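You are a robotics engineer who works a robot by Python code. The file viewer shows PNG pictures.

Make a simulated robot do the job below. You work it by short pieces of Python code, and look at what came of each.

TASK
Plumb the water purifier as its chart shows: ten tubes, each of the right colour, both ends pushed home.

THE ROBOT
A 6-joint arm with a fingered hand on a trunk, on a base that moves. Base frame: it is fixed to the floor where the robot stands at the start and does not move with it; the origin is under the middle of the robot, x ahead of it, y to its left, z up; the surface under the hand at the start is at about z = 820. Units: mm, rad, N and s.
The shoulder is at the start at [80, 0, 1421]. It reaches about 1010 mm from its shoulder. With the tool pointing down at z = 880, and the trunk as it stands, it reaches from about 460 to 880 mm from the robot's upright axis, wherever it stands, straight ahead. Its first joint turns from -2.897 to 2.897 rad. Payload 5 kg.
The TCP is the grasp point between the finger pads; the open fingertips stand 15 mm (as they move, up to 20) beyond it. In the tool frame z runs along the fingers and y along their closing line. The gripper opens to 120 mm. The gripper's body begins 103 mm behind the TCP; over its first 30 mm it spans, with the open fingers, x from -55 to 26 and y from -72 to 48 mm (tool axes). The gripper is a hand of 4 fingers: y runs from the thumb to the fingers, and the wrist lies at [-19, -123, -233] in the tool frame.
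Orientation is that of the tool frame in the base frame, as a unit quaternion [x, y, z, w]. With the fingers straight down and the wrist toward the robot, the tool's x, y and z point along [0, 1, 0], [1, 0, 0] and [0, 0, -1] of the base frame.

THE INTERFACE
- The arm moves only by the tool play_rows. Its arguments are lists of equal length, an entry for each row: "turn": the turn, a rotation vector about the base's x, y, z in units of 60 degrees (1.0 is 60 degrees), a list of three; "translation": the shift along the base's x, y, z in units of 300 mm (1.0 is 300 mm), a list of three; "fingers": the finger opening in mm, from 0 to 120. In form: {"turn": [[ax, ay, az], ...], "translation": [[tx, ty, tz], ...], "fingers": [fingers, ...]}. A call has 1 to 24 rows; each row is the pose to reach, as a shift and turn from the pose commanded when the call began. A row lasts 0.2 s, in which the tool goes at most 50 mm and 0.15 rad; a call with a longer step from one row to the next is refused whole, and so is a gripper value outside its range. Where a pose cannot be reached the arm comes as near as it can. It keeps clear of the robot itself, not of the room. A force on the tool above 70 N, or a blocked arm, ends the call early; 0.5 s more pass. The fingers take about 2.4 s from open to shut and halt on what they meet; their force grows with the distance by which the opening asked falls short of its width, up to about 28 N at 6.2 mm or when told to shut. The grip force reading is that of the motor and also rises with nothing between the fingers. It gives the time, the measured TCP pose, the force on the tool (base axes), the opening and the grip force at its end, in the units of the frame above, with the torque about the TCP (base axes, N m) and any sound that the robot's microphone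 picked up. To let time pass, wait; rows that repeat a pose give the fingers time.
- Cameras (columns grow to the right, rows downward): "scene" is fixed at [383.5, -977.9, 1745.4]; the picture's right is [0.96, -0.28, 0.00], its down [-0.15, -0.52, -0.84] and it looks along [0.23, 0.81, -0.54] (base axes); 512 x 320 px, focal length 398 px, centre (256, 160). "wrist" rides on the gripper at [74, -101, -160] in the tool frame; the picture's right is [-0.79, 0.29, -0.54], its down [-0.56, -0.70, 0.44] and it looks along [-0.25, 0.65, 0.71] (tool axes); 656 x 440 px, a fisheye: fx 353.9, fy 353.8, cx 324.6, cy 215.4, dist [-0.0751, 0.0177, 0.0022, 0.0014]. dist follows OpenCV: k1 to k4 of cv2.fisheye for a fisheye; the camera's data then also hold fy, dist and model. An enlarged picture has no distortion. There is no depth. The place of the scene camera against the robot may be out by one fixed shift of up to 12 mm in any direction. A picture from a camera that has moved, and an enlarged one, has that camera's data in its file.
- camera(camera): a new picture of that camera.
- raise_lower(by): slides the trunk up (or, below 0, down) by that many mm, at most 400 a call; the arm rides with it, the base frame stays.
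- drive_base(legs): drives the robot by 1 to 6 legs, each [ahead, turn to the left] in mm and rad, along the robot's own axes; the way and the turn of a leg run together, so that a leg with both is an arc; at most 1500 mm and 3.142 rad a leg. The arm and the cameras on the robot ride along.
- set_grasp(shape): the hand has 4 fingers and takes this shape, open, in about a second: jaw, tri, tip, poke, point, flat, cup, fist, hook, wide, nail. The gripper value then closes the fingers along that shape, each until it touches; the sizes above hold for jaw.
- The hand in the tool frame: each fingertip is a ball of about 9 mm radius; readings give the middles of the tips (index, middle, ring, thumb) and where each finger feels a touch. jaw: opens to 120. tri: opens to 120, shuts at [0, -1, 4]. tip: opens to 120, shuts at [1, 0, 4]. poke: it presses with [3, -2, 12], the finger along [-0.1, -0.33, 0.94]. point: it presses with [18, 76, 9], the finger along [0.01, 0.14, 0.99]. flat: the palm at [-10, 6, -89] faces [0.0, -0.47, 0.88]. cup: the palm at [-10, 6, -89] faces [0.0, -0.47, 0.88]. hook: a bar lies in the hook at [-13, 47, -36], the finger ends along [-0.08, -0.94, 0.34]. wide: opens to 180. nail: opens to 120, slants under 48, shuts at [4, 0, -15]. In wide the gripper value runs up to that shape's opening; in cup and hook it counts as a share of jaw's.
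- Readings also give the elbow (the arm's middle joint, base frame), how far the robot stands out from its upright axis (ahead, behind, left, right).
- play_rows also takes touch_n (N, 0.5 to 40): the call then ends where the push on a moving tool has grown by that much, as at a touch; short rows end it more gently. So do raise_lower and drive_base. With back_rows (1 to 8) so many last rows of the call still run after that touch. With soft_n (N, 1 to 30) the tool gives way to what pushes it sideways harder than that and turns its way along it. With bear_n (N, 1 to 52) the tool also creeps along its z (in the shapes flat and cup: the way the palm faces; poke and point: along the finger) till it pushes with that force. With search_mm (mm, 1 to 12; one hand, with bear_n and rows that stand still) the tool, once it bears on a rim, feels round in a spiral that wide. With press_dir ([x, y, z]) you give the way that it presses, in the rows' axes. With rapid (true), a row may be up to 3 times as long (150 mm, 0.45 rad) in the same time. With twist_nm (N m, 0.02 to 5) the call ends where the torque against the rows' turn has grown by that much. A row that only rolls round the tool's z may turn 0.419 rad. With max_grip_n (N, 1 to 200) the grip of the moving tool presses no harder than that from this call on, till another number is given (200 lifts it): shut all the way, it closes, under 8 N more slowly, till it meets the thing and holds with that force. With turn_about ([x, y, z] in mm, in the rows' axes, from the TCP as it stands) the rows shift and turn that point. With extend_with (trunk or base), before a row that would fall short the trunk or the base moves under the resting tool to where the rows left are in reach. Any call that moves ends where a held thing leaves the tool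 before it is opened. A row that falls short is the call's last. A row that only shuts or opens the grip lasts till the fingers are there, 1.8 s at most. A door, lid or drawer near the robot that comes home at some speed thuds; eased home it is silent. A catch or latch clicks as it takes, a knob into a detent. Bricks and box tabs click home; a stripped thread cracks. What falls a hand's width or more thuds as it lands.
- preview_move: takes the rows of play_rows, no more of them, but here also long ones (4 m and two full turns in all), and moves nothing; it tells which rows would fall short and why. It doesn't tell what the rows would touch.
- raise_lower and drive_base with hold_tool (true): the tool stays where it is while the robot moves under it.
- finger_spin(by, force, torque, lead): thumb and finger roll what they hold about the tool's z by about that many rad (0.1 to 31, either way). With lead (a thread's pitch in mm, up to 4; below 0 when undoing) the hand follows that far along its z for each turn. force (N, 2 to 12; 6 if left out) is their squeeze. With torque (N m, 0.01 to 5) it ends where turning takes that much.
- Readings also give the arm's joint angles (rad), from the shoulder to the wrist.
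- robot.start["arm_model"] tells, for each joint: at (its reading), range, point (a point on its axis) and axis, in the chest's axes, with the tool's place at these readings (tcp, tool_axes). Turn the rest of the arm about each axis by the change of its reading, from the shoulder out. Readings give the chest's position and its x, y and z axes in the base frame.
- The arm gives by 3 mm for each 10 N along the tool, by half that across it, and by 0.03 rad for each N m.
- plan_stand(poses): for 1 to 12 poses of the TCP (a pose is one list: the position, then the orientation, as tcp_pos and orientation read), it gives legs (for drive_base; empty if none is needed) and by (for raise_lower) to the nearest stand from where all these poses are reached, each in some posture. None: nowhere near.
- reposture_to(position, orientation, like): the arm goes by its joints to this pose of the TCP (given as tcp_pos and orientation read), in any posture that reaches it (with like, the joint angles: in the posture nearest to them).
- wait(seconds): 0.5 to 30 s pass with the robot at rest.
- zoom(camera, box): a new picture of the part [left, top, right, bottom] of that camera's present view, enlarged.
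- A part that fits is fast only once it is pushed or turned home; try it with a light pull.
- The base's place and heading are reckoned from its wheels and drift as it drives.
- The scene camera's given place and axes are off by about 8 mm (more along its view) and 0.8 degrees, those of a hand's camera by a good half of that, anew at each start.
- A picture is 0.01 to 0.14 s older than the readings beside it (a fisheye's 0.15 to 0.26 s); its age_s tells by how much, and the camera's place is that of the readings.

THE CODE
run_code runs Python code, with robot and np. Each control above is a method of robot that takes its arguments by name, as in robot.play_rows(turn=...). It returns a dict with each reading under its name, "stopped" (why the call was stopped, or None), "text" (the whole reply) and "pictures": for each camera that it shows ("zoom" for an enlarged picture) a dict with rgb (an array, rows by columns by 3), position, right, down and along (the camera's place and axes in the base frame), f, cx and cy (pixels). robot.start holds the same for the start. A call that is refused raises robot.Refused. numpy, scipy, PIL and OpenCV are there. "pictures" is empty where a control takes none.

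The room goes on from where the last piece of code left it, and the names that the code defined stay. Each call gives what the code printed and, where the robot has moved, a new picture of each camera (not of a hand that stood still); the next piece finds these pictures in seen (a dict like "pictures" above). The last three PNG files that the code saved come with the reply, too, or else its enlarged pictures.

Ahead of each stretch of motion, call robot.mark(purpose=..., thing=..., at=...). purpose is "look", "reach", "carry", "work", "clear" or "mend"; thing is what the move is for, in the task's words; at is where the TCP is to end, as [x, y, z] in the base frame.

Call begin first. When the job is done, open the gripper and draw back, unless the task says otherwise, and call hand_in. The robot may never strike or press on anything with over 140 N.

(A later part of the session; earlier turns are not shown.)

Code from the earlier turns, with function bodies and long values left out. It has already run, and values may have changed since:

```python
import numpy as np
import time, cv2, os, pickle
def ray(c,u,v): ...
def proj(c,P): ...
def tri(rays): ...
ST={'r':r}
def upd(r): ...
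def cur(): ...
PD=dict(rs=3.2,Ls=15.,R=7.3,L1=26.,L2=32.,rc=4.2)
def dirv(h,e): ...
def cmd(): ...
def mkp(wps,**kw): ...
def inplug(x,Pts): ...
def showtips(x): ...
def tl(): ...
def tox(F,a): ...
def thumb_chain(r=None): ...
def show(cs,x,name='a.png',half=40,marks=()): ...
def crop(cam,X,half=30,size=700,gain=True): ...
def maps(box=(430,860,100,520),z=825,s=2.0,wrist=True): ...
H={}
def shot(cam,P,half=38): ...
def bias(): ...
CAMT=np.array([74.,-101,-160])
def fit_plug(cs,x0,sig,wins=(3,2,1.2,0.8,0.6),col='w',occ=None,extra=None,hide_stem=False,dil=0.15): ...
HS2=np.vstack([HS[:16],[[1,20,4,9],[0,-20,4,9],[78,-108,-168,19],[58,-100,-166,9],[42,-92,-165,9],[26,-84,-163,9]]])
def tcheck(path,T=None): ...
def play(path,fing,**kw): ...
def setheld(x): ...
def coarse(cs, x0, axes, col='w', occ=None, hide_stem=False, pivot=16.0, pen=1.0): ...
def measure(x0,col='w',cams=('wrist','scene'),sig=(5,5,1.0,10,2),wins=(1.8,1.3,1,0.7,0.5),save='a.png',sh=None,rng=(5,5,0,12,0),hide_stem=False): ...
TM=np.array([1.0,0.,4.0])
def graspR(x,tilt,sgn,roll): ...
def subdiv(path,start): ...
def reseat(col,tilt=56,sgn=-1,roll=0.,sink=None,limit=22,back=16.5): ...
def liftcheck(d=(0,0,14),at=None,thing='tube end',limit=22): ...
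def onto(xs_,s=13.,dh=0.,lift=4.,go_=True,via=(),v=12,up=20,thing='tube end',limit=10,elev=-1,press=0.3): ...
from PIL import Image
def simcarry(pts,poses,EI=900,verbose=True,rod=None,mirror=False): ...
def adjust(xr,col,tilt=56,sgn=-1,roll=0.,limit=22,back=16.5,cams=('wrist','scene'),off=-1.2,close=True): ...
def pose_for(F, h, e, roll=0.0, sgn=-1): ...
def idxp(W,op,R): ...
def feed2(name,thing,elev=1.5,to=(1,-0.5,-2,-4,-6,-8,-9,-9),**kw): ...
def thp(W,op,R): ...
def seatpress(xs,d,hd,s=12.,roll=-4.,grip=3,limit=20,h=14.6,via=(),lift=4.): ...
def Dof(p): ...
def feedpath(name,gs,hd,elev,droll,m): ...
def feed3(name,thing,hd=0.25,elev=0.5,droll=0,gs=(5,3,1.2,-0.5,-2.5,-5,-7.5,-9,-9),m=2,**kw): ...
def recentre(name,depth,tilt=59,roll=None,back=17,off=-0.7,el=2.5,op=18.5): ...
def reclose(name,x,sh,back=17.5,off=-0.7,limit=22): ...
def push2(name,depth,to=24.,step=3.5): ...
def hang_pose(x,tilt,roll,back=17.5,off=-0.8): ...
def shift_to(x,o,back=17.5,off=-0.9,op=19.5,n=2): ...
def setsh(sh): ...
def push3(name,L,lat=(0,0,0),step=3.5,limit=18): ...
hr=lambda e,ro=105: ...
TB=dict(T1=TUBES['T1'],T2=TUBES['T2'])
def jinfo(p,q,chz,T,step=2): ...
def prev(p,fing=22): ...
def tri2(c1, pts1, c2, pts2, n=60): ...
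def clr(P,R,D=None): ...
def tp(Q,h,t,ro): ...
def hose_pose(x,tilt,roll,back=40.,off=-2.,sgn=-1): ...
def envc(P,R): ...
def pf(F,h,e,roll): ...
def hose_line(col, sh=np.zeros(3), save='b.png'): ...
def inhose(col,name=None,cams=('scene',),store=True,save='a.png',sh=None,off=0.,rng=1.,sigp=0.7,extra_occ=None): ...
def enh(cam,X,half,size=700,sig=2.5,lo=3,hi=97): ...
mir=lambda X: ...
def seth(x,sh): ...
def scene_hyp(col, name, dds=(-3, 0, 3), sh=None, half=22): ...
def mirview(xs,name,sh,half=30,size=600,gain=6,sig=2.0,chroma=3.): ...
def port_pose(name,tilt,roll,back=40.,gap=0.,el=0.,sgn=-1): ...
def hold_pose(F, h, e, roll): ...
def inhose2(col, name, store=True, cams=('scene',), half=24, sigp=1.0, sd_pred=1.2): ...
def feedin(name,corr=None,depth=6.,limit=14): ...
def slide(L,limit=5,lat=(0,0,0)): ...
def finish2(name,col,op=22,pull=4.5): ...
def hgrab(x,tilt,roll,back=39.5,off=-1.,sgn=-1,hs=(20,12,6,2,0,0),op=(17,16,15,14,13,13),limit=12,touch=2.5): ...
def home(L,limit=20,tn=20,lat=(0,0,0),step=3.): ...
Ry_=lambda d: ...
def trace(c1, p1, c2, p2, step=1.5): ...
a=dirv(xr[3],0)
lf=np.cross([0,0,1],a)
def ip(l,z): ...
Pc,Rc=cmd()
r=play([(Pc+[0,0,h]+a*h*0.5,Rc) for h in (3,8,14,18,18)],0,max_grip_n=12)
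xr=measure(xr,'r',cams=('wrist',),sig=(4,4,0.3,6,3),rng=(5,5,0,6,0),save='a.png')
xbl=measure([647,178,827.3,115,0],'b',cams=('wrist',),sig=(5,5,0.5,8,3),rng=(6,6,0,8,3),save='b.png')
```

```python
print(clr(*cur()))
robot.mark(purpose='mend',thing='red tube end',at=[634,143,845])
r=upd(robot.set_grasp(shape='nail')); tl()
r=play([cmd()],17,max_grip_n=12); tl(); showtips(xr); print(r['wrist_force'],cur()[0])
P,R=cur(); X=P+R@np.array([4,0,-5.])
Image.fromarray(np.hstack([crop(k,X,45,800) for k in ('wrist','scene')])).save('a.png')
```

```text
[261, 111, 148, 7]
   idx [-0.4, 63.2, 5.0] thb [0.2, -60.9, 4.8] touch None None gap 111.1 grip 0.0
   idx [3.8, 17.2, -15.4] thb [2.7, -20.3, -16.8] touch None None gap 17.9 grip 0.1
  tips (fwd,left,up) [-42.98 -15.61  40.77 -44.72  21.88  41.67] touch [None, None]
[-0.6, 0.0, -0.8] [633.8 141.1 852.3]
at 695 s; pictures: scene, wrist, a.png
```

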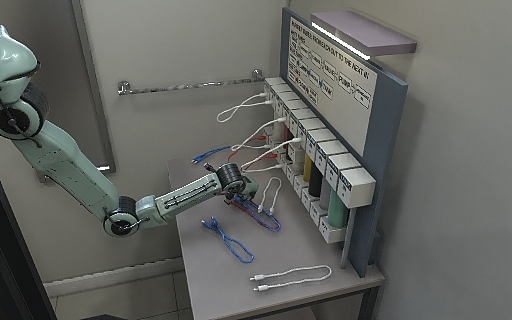

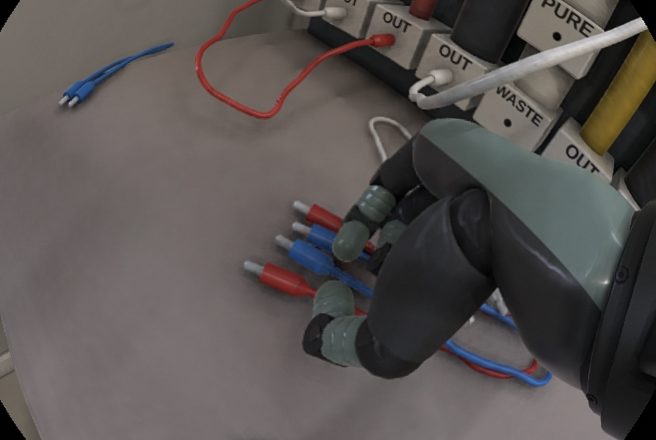

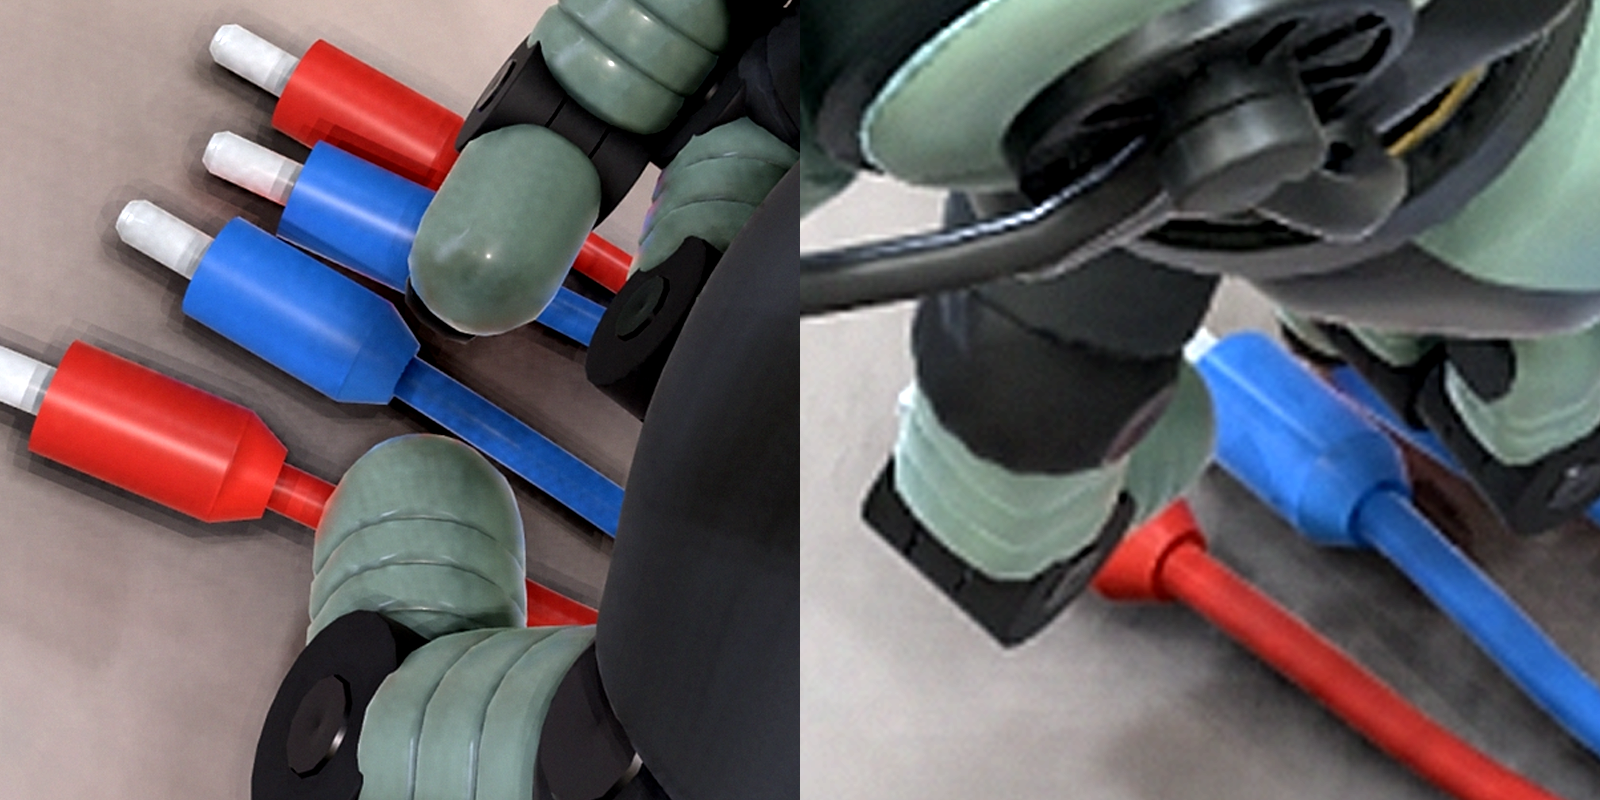

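```python
P,R=cur(); X=P+R@np.array([4,0,-5.])
def cray(cam,X,half,size,u,v):
    c=shot(cam,X,half); m=proj(c,X)[0]; k=c['f']/np.linalg.norm(X-c['position']); sc=size/(2*half*k)
    return ray(c,(u-size/2)/sc+m[0],(v-size/2)/sc+m[1])
def ontoolx(rr,xv):
    o,d=rr; o=R.T@(o-P); d=R.T@d; return o+d*(xv-o[0])/d[0]
for nm,uv,xs_ in (('idx cap',(497,85),(12,14)),('idx ball',(487,262),(3.8,)),('thb cap',(320,725),(12,14)),('thb ball',(420,535),(2.7,)),('idx nail',(450,335),(3.8,8))):
    rr=cray('wrist',X,45,800,*uv); print(nm,[ontoolx(rr,x_).round(1) for x_ in xs_])
for nm,uv,xs_ in (('thb low corner',(210,645),(-7,0)),('thb corner l',(65,510),(12,6)),('idx cap',(735,480),(-7,-5)),('idx low',(715,535),(-7,0))):
    rr=cray('scene',X,45,800,*uv); print(nm,[ontoolx(rr,x_).round(1) for x_ in xs_])
Image.fromarray(np.hstack([crop(k,X,70,800) for k in ('wrist','scene')])).save('a.png')
```

```text
idx cap [array([ 12. ,  34.7, -19.2]), array([ 14. ,  30.3, -23.6])]
idx ball [array([  3.8,  15.6, -14.5])]
thb cap [array([ 12. , -48. , -28.2]), array([ 14. , -49.9, -32.3])]
thb ball [array([  2.7, -20.5, -16.9])]
idx nail [array([  3.8,   6.5, -11.4]), array([  8. ,  -0.2, -20.1])]
thb low corner [array([ -7. , -39.3,  -2.3]), array([  0. , -26.7,  16.3])]
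thb corner l [array([ 12. , -46.7, -11.5]), array([  6. , -57. , -26.7])]
idx cap [array([-7. , 63.5, 47.7]), array([-5. , 67.6, 53.2])]
idx low [array([-7. , 64.6, 59.7]), array([ 0. , 78.8, 79.4])]
at 695 s; pictures: a.png
```

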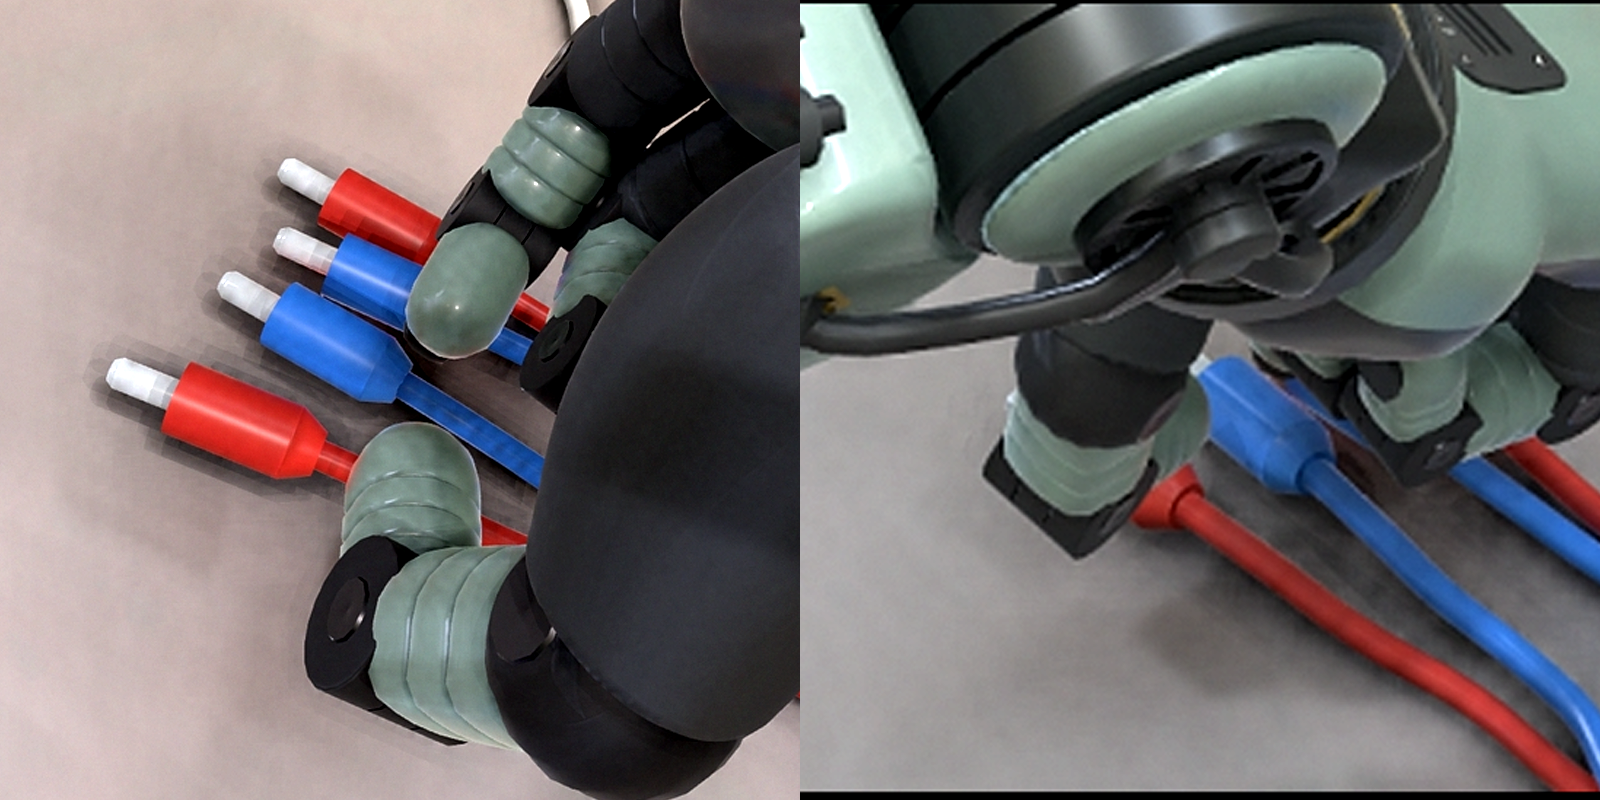

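```python
R0=graspR(xr,21,1,0); a=dirv(xr[3],0); lf=np.cross([0,0,1],a); up=np.array([0,0,1.])
Q=xr[:3]-45*a-lf*10.5; IT=np.array([1,33,4.])
robot.mark(purpose='mend',thing='red tube end, parted from the blue one',at=(Q+lf*32-R0@IT).round().tolist())
p=mkp([(Q+up*16-R0@IT-bias(),R0)],v=40); print(len(p)); tcheck(p,TB)
r=play(p+p[-1:]*max(1,5-len(p)),50); tl(); showtips(xr); print(r['wrist_force'])
Image.fromarray(np.hstack([crop(k,Q,60,800) for k in ('wrist','scene')])).save('a.png')
```

```text
3
  tubes: ['T3 10 (row 0, ball 2, [676. 159. 959.])']
   idx [2.2, 33.3, -12.4] thb [2.6, -34.9, -14.8] touch None None gap 49.7 grip 0.1
  tips (fwd,left,up) [-48.66 -11.05  32.78 -48.65  57.16  35.06] touch [None, None]
[-0.1, 0.6, 0.4]
at 696 s; pictures: scene, wrist, a.png
```

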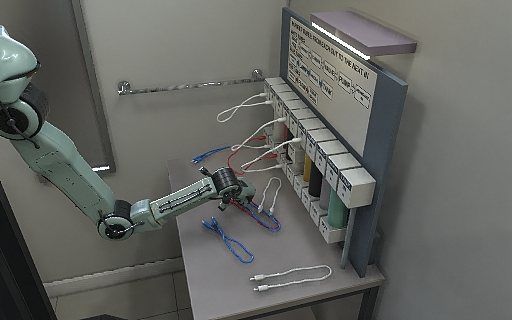

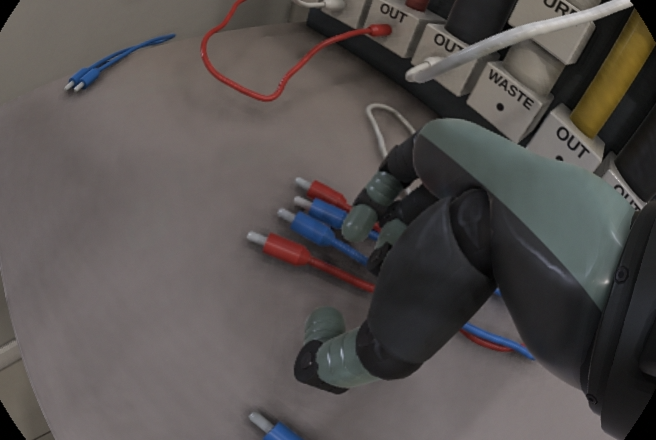

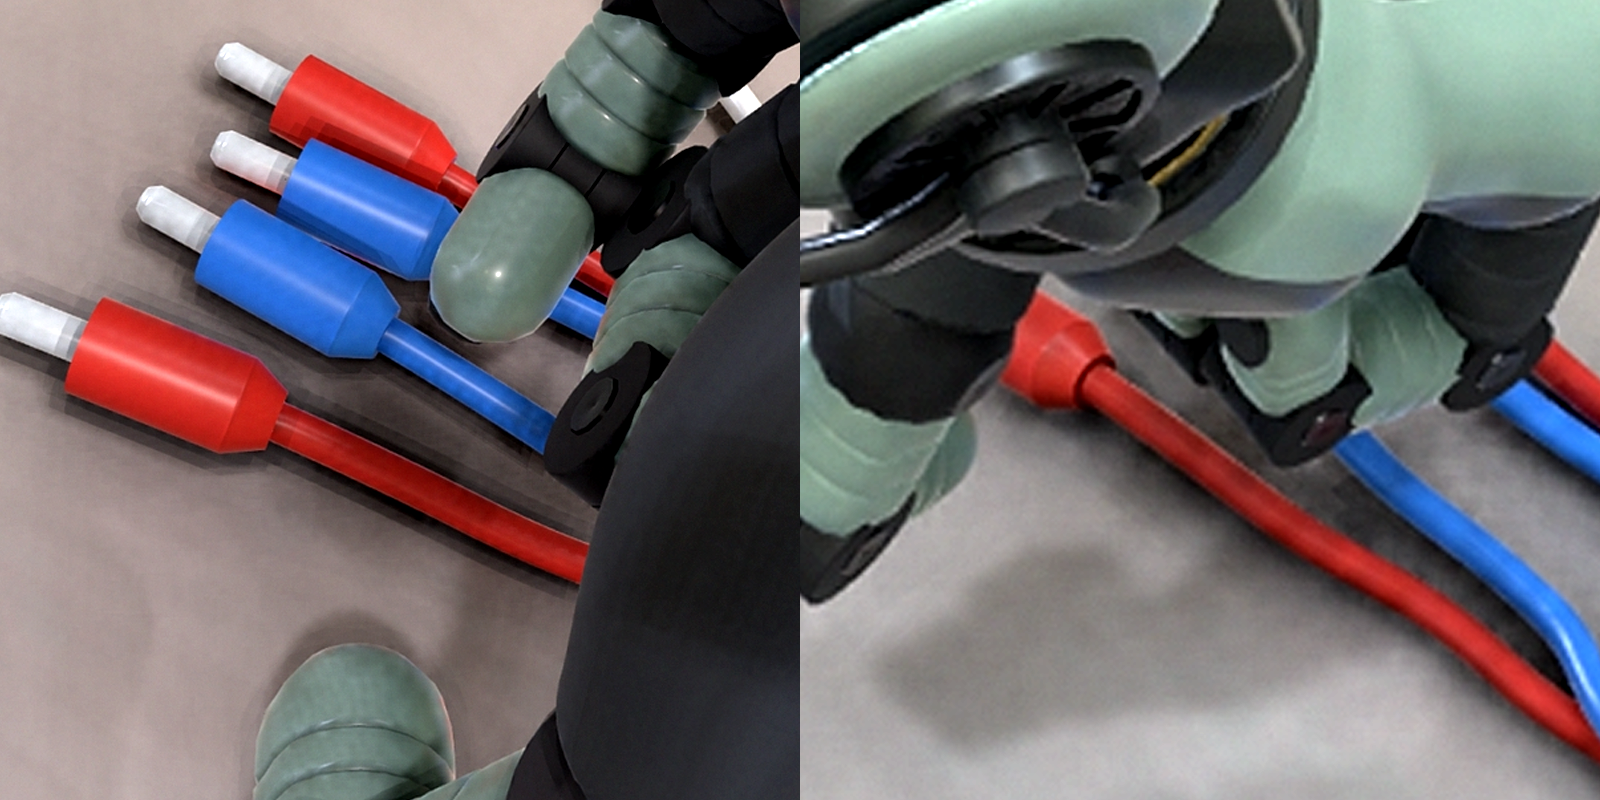

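```python
P0,R0=cmd(); 
seq=[(2,0,-8),(4,0,-16),(5,0,-22),(5,1,-25),(5,4,-27),(5,8,-28.5),(5,14,-28.7),(5,20,-28.7),(5,26,-28.7),(5,31,-28.7),(5,33,-28.7)]
p=[(P0+a*f_+lf*l_+up*u_,R0) for f_,l_,u_ in seq]; tcheck(p,TB)
r=play(p,50,touch_n=3.); print(r['stopped'],r['wrist_force']); tl(); showtips(xr)
Image.fromarray(np.hstack([crop(k,Q+lf*30,60,800) for k in ('wrist','scene')])).save('a.png')
```

```text
tubes: ['T3 26 (row 0, ball 2, [668. 153. 966.])']
None [0.8, -0.1, 2.2]
   idx [2.2, 33.3, -12.4] thb [2.6, -34.9, -14.8] touch None None gap 49.8 grip 0.2
  tips (fwd,left,up) [-44.57  22.49   3.33 -44.65  90.7    5.47] touch [None, None]
at 699 s; pictures: scene, wrist, a.png
```

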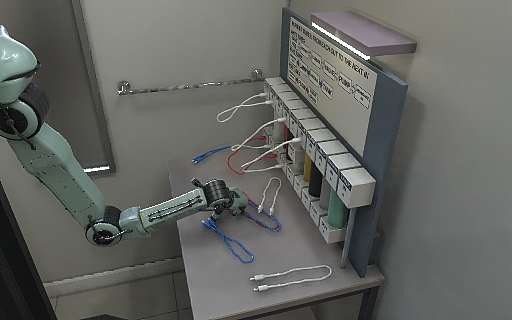

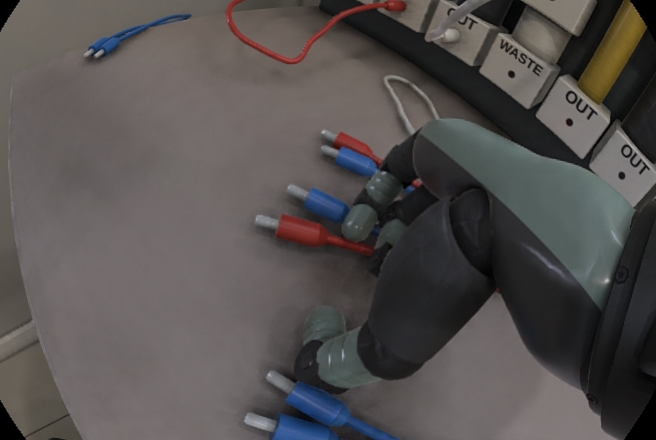

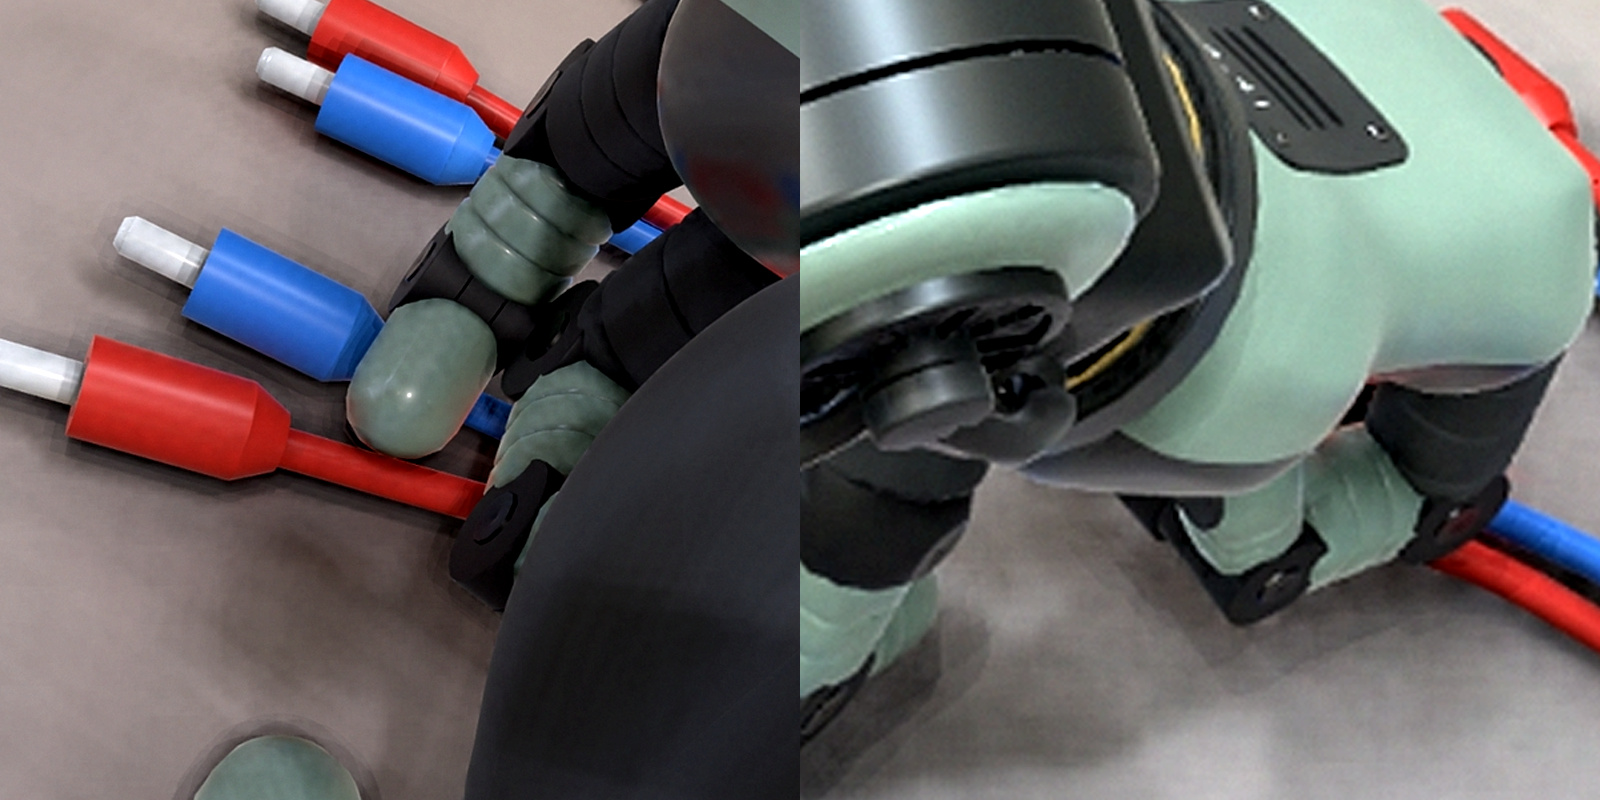

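```python
xr_=measure(np.r_[xr[:3]+lf*40-a*3,131,0],'r',cams=('wrist',),rng=(8,8,0,12,0),save=None)
xr=xr_; 
NM=np.array([3.3,-1.3,-16.])
def nail_pose(x,tilt,roll,back=40.,off=2.,sgn=1):
    R=graspR(x,tilt,sgn,roll); a=dirv(x[3],x[4]); return x[:3]-back*a+[0,0,off]-R@NM,R
P0,R0=cmd(); Pn,Rn=nail_pose(xr,20,-2,41,13); print(P0,Pn,clr(Pn,Rn))
p=[(P0-lf*l_+up*u_,R0) for l_,u_ in ((5,0),(12,0),(19,0),(24,0),(26,2),(27,7),(28,11))]
p2=mkp([(Pn-bias(),Rn)],start=p[-1],v=40); print(len(p2))
robot.mark(purpose='mend',thing='red tube end',at=Pn.round().tolist())
r=play(p+p2+p2[-1:]*2,[50]*7+list(np.linspace(42,15,len(p2)))+[15]*2); tl(); showtips(xr); print(r['wrist_force'])
xr=measure(xr,'r',cams=('wrist',),rng=(4,4,0,6,0),save=None)
Image.fromarray(np.hstack([crop(k,xr[:3]-30*dirv(xr[3],0),60,800) for k in ('wrist','scene')])).save('a.png')
```

```text
plug [580.85 155.   827.81 131.64   1.84] [(1.0, 110)] sd [0.36 0.29 0.6  0.71 0.91]
[588.21 111.45 820.56] [607.55 127.77 823.46] [276, 132, 161, 36]
4
   idx [5.7, 16.8, -15.4] thb [3.8, -20.5, -16.6] touch None None gap 18.5 grip 5.6
  tips (fwd,left,up) [-38.14 -18.36  13.4  -40.09  18.95  12.62] touch [None, None]
[-0.3, -0.9, 0.1]
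plug [584.3  155.97 827.54 133.1    0.6 ] [(1.0, 109)] sd [0.27 0.3  0.58 0.6  0.85]
at 702 s; pictures: scene, wrist, a.png
```

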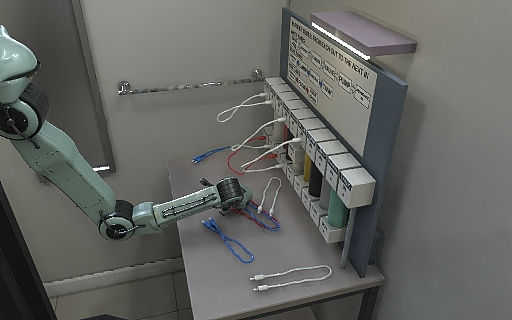

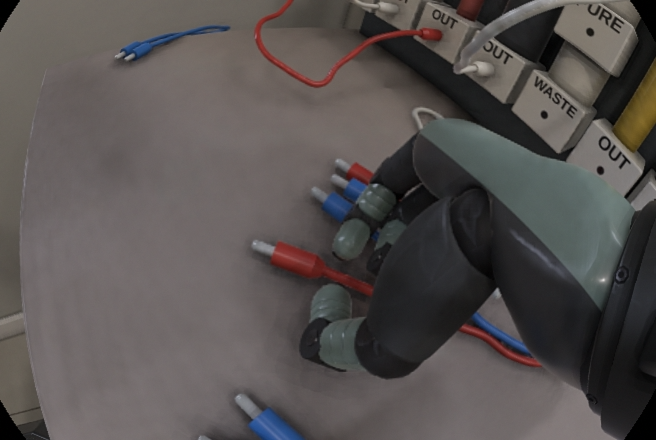

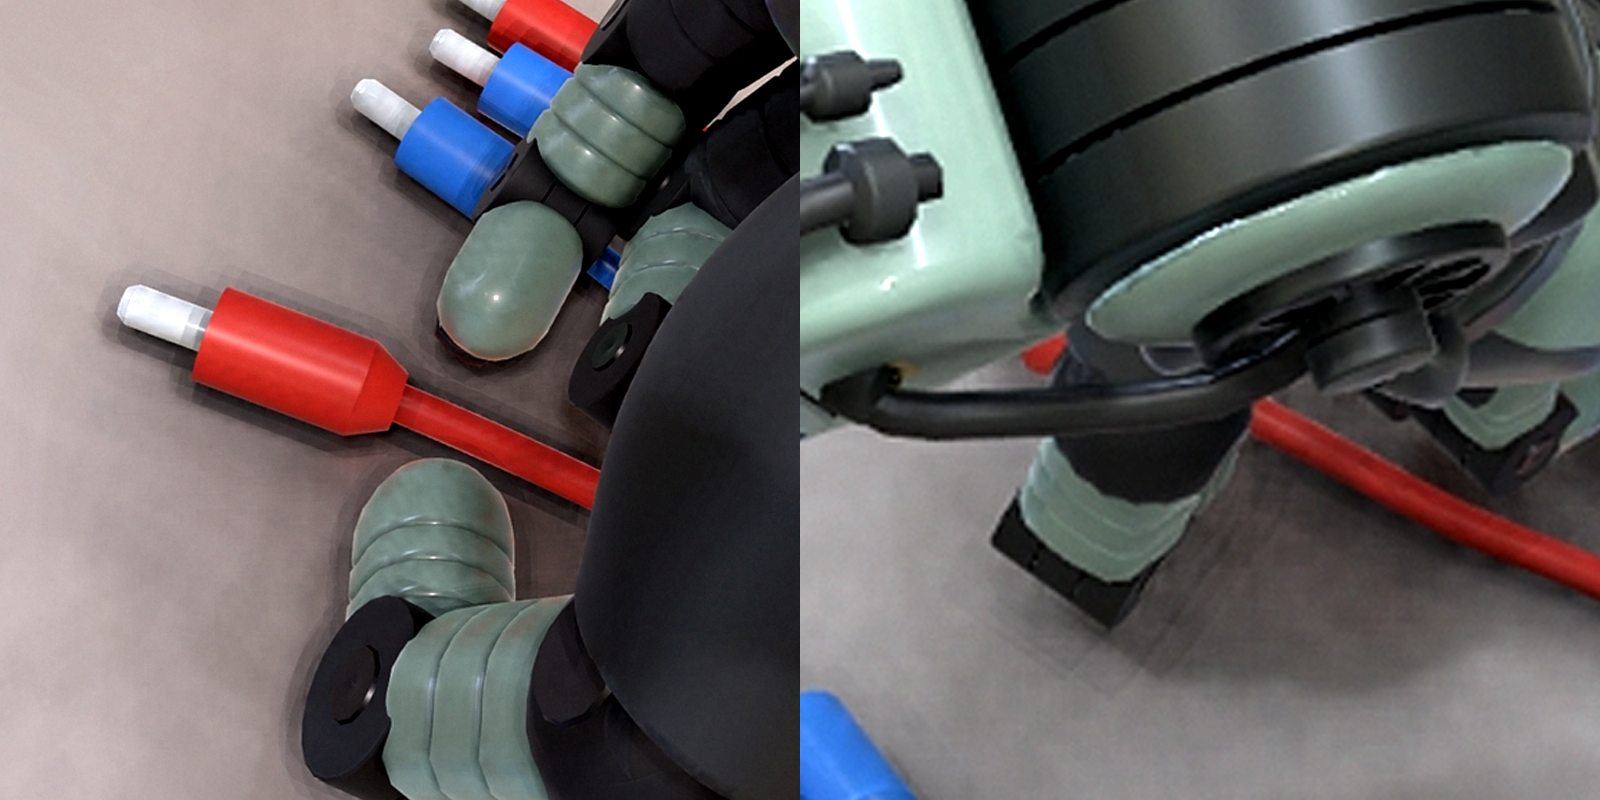

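```python
print(ST['r']['text']); showtips(xr)
P,R=cur(); X=xr[:3]-30*dirv(xr[3],0)
rr=cray('wrist',X,60,800,605,350); print([ontoolx(rr,x_).round(1) for x_ in (-2,-4,-6)])
r2=cray('scene',X,60,800,735,455); print(tri([rr,r2]), R.T@(tri([rr,r2])[0]-P))
print(inplug(xr,measure(np.r_[628,176,827.4,118,0],'b',cams=('wrist',),rng=(10,10,0,12,0),save='b.png')[:3]))
```

```text
time: 702.5
tcp_pos: [607.7, 128.0, 823.0]
orientation: [0.403, 0.896, 0.093, -0.165]
wrist_force: [-0.3, -0.9, 0.1]
mean force: [-0.05, -0.11, 0.11]
ft_torque: [0.0, 0.02, 0.01]
finger_gap: 18.5
grasp_force: 5.6
shape: nail
fingertips: [[5.7, 16.8, -15.4], [-10.7, -5.4, -55.9], [-33.1, -7.6, -66.4], [3.8, -20.5, -16.6]]
joint angles: [0.072, 0.316, 0.0, 1.552, 0.712, -1.562, -0.562]
elbow: [243.1, -16.5, 966.8]
joints allow a turn about the tool's z of: [1.92, -1.396]
trunk travel left (down, up): [-621.0, 219.0]
robot x, y, heading: [0.0, -2.3, -0.003]
stands out: [696.0, 296.0, 338.0, 338.0]
chest position: [-1.2, -0.4, 1342.9]
chest axes: [[1.0, 0.0, -0.0001], [0.0, 1.0, 0.0], [0.0001, 0.0, 1.0]]
  tips (fwd,left,up) [-37.23 -14.19  12.82 -38.21  23.15  11.98] touch [None, None]
[array([ -2. ,   1.7, -37.4]), array([ -4. ,   4.5, -34.3]), array([ -6. ,   7.3, -31.1])]
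(array([656.97, 136.95, 804.52]), [np.float64(0.9103394890415715), np.float64(0.9103394890417854)]) [-31.26  42.33   8.97]
plug [637.26 179.65 827.7  112.34   0.04] [(1.0, 65)] sd [0.64 0.64 0.88 0.74 0.77]
[[-18.88 -54.85   0.35]]
at 702 s; pictures: b.png
```

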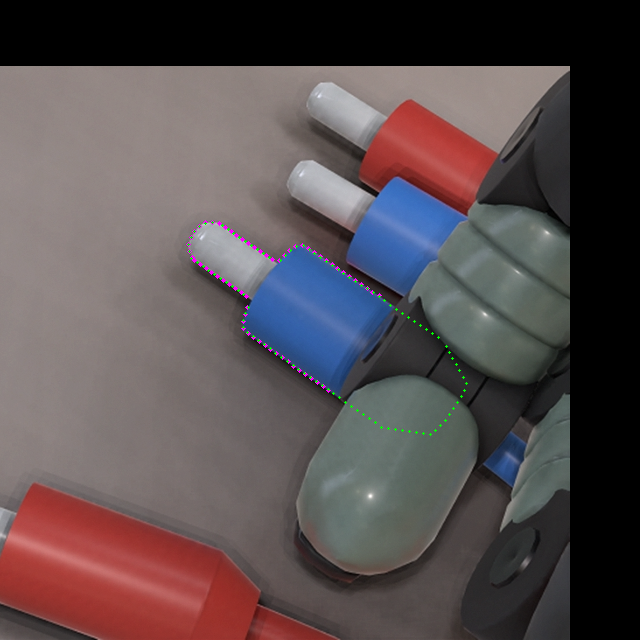

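```python
a=dirv(xr[3],0); lf=np.cross([0,0,1],a); P0,R0=cmd()
seq=[(-1,1,-2),(-2,3,-4.5),(-2.5,6,-6.5),(-2.5,9,-8),(-2.5,11,-9.5),(-2.5,11.5,-11),(-2.5,11.5,-12.5),(-2.5,11.5,-14)]
p=[(P0+a*f_+lf*l_+up*u_,R0) for f_,l_,u_ in seq]
r=play(p,15,touch_n=3.); print(r['stopped'],r['wrist_force'],r['ft_torque']); tl(); showtips(xr)
xr=measure(np.r_[xr[:3]+lf*10,xr[3:]],'r',cams=('wrist',),rng=(4,6,0,8,0),save=None); showtips(xr)
Image.fromarray(np.hstack([crop(k,xr[:3]-30*dirv(xr[3],0),60,800) for k in ('wrist','scene')])).save('a.png')
```

```text
stopped in row 7: the force on the tool changed by as much as was asked; the commanded pose now lies on the row's line, as far along as the tool got [0.7, 0.0, 1.8] [-0.02, 0.01, -0.01]
   idx [3.9, 16.8, -14.0] thb [3.5, -16.6, -15.8] touch None [-3.1, -19.9, -6.7] gap 14.9 grip 0.2
  tips (fwd,left,up) [-40.81  -3.83   3.19 -40.73  29.62   3.59] touch [None, array([-43.51,  32.64,  -7.39])]
plug [581.29 152.45 828.8  129.1    5.47] [(0.92, 109)] sd [0.36 0.39 0.69 0.74 0.98]
  tips (fwd,left,up) [-39.32 -11.22   5.28 -41.53  22.15   5.9 ] touch [None, array([-45.43,  24.98,  -4.78])]
at 705 s; pictures: scene, wrist, a.png
```

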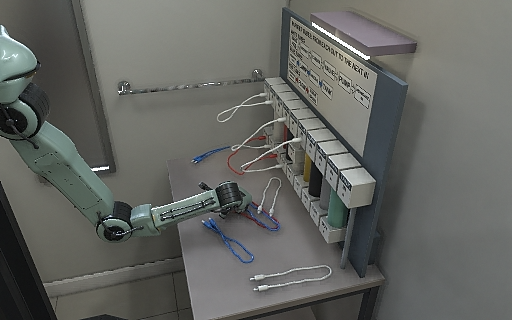

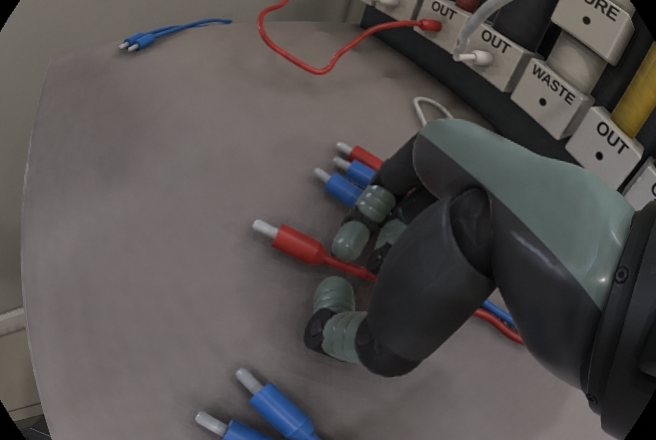

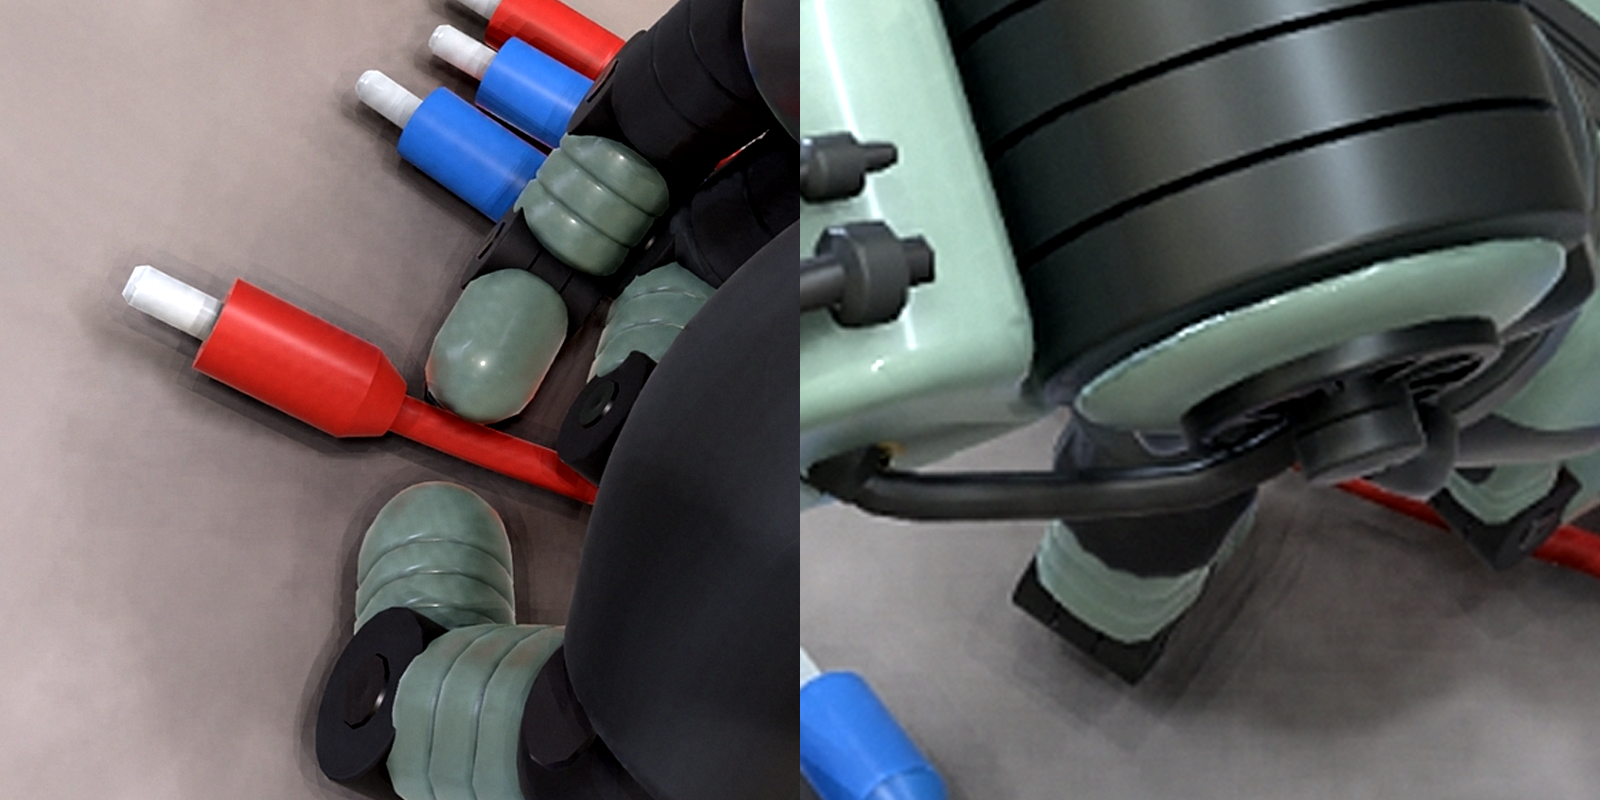

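```python
robot.mark(purpose='reach',thing='red tube end',at=cur()[0].round().tolist())
r=play([cmd()]*2,0,max_grip_n=5,bear_n=3,press_dir=[0,0,-1]); tl(); showtips(xr); print(r['wrist_force'])
Image.fromarray(np.hstack([crop(k,xr[:3]-30*dirv(xr[3],0),45,800) for k in ('wrist',)])).save('a.png')
```

```text
idx [5.2, 8.0, -13.6] thb [2.9, -12.0, -16.5] touch None [-1.7, -8.8, -6.0] gap 0.1 grip 4.8
  tips (fwd,left,up) [-38.55  -1.91   5.22 -42.36  18.01   6.76] touch [None, array([-43.69,  14.42,  -4.51])]
[1.5, 0.0, 3.5]
at 706 s; pictures: scene, wrist, a.png
```

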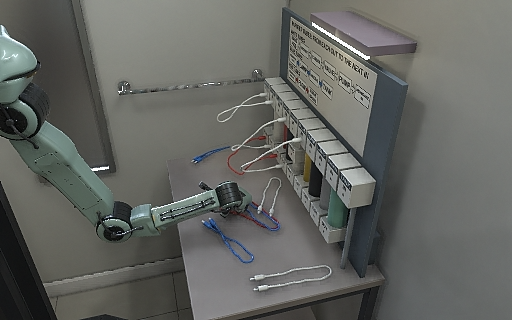

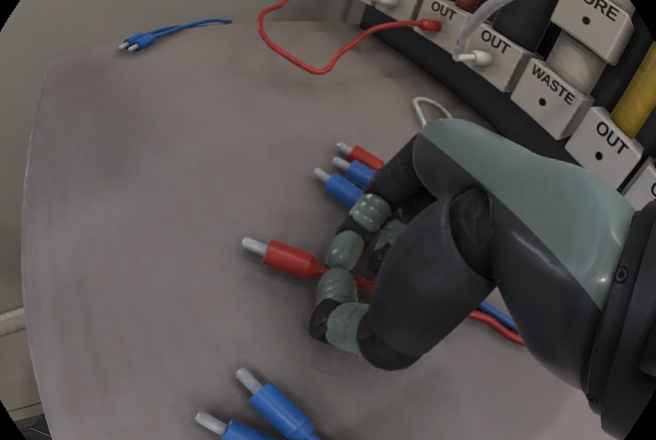

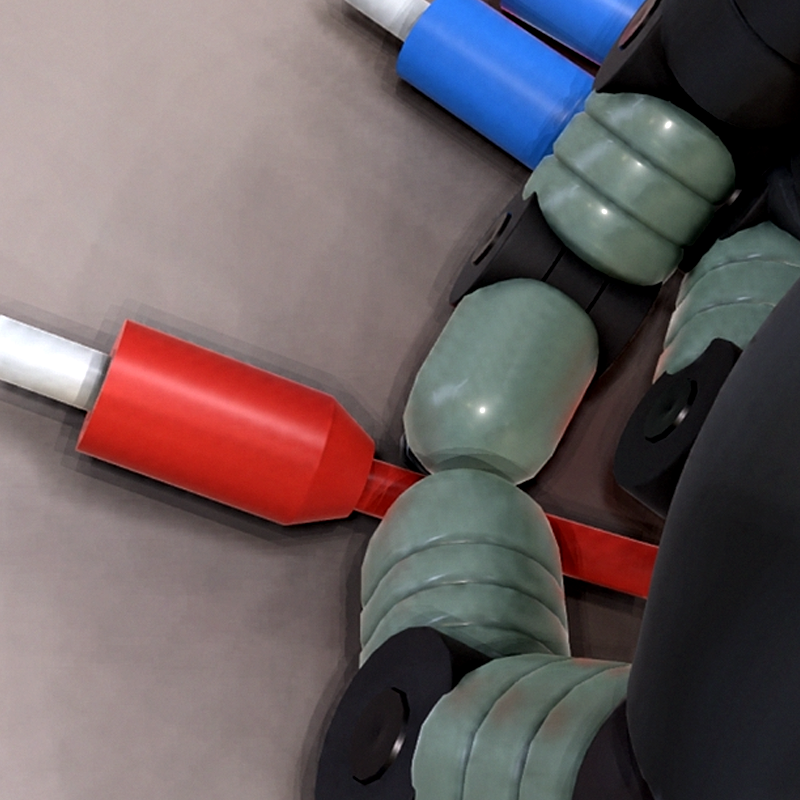

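```python
xr=measure(np.r_[xr[:3]+lf*8,133,0],'r',cams=('wrist',),rng=(4,6,0,8,0),save=None,sh=np.zeros(3)); showtips(xr); setheld(xr)
P0,R0=cmd(); robot.mark(purpose='carry',thing='red tube end',at=(P0+[-8,0,25]).round().tolist())
r=play([(P0+[-0.3*h,0,h],R0) for h in (3,8,16,24,28,28)],0,max_grip_n=8); tl(); print(r['wrist_force'],r['stopped'])
P,R=cur(); x=tox(P+R@H['Ft'],R@H['at'])
Image.fromarray(np.hstack([crop(k,x[:3]-25*dirv(x[3],0),45,800) for k in ('wrist','scene')])).save('a.png')
```

```text
plug [570.1  143.87 829.42 136.06   4.73] [(0.99, 109)] sd [0.27 0.31 0.59 0.65 0.93]
  tips (fwd,left,up) [-40.71 -11.13   4.27 -42.1    9.12   5.56] touch [None, array([-43.72,   5.58,  -5.69])]
   idx [5.3, 8.0, -14.1] thb [2.4, -12.7, -15.5] touch None None gap 0.1 grip 4.3
[-0.3, -0.3, -0.3] None
at 709 s; pictures: scene, wrist, a.png
```

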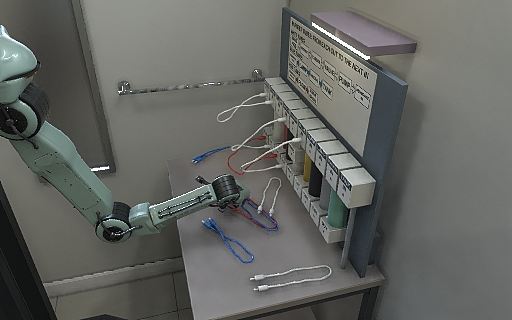

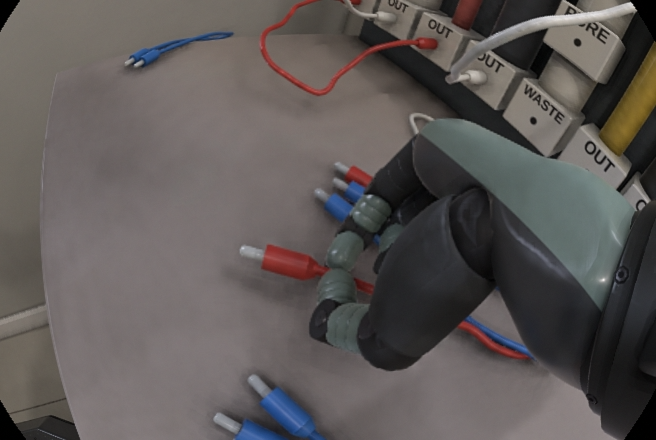

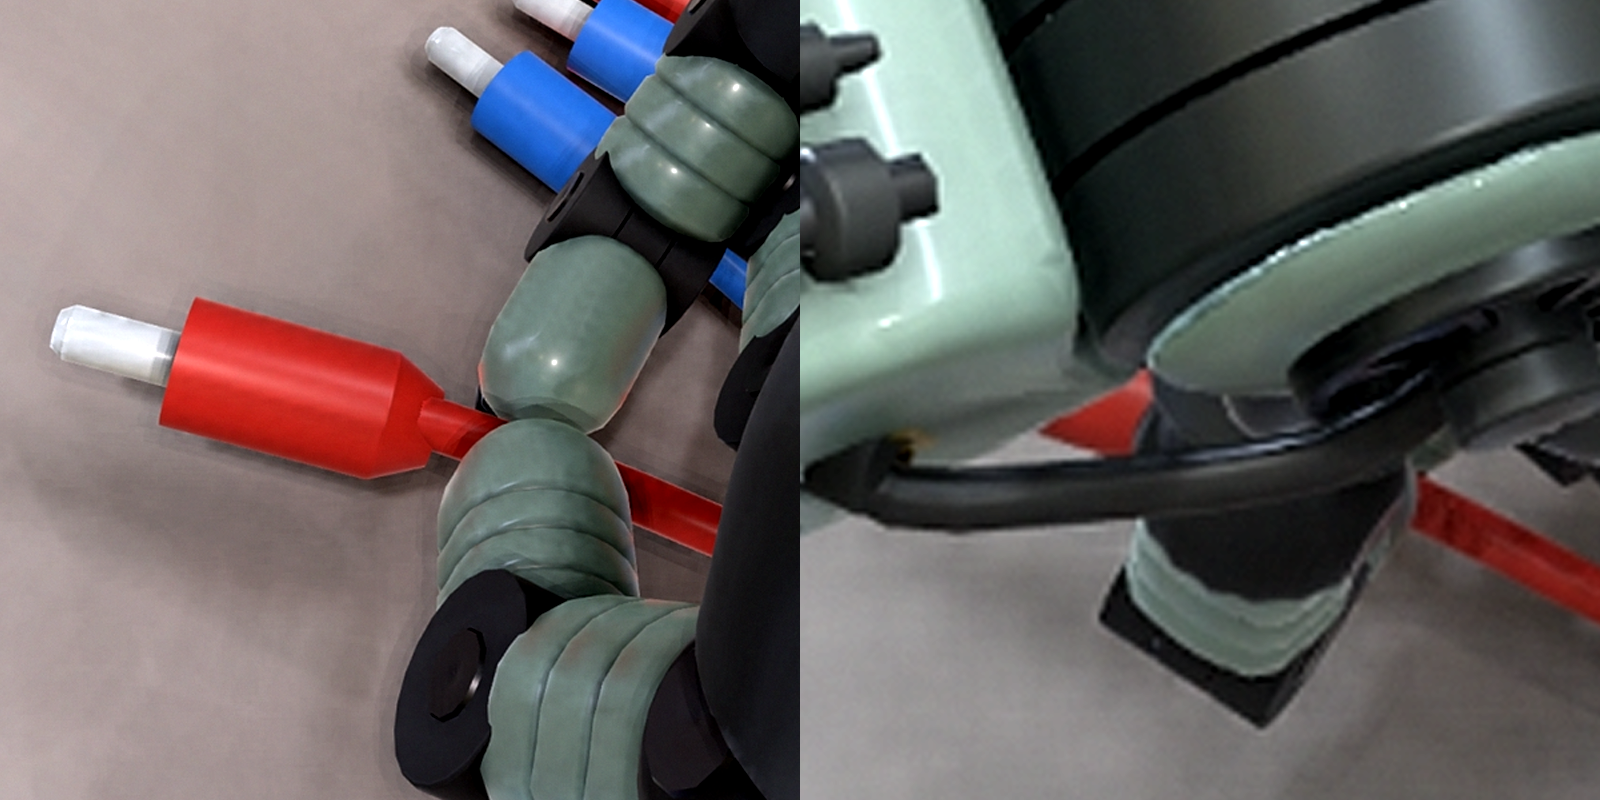

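```python
P,R=cur()
def inw(col,store=True,rng=1.,save='a.png',cams=('wrist',),sh=None):
    # held plug measured in the hand camera alone (tool frame)
    P,R=cur(); x0=tox(P+R@H['Ft'],R@H['at']); cs=[shot(k,x0[:3]-8*R@H['at'],40) for k in cams]; a=R@H['at']; n=R[:,1]-(R[:,1]@a)*a; n/=np.linalg.norm(n); u=np.cross(a,n); occ=thumb_chain()
    G=lambda r,k:np.linspace(-r,r,k)*rng
    x1=coarse(cs,x0,[('t',a,G(5,9)),('t',n,G(3,7)),('t',u,G(3,5)),('r',u,G(10,9)),('r',n,G(16,9))],col,occ,False,pivot=38.,pen=2.)
    x,q,sd=fit_plug(cs,x1,(5,5,5,10,10),wins=(1.8,1.3,1,0.7,0.5),col=col,occ=occ); a=dirv(x[3],x[4]); Ft,at=R.T@(x[:3]-P),R.T@a
    m=np.array(ST['r']['fingertips'])[[0,3]].mean(0); bk=(Ft-m)@at
    print('held',x,[t[:2] for t in q],'sd',sd,'Ft',Ft,'tilt %.1f yaw %.1f back %.1f off'%(np.degrees(np.arcsin(at[2])),np.degrees(at[1]),bk),(Ft-bk*at-m).round(1))
    if store: H['Ft'],H['at']=Ft,at
    if save: show(cs,x,save,half=45)
    return x
x=inw('r')
print(CAMT,[ (round(float(np.linalg.norm(b[:3]-[74,-101,-160]))),b) for b in HS2 if np.linalg.norm(b[:3]-[74,-101,-160])<60])
print(HS2)
```

```text
held [559.94 142.65 854.37 139.58   0.69] [(0.95, 110)] sd [0.33 0.41 0.77 0.63 0.93] Ft [40.73 -8.36  4.34] tilt 20.4 yaw -8.3 back 41.7 off [-1.7  0.   4.6]
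[  74. -101. -160.] [(11, array([  78., -108., -168.,   19.])), (17, array([  58., -100., -166.,    9.])), (34, array([  42.,  -92., -165.,    9.])), (51, array([  26.,  -84., -163.,    9.]))]
[[   3.   35.  -15.   11.]
 [   6.   45.  -45.   12.]
 [  10.   35.  -95.   15.]
 [   0.  -38.  -22.   12.]
 [   0.  -45.  -65.   16.]
 [   0.  -35. -100.   25.]
 [ -14.   42.  -30.   11.]
 [ -12.   12.  -33.   11.]
 [ -42.   30.  -36.   12.]
 [ -36.   -2.  -45.   12.]
 [ -45.   30.  -95.   15.]
 [ -15.   10. -110.   40.]
 [ -15.  -35. -130.   42.]
 [ -19.  -70. -165.   45.]
 [ -19.  -95. -195.   45.]
 [ -19. -123. -233.   62.]
 [   1.   20.    4.    9.]
 [   0.  -20.    4.    9.]
 [  78. -108. -168.   19.]
 [  58. -100. -166.    9.]
 [  42.  -92. -165.    9.]
 [  26.  -84. -163.    9.]]
at 709 s; pictures: a.png
```

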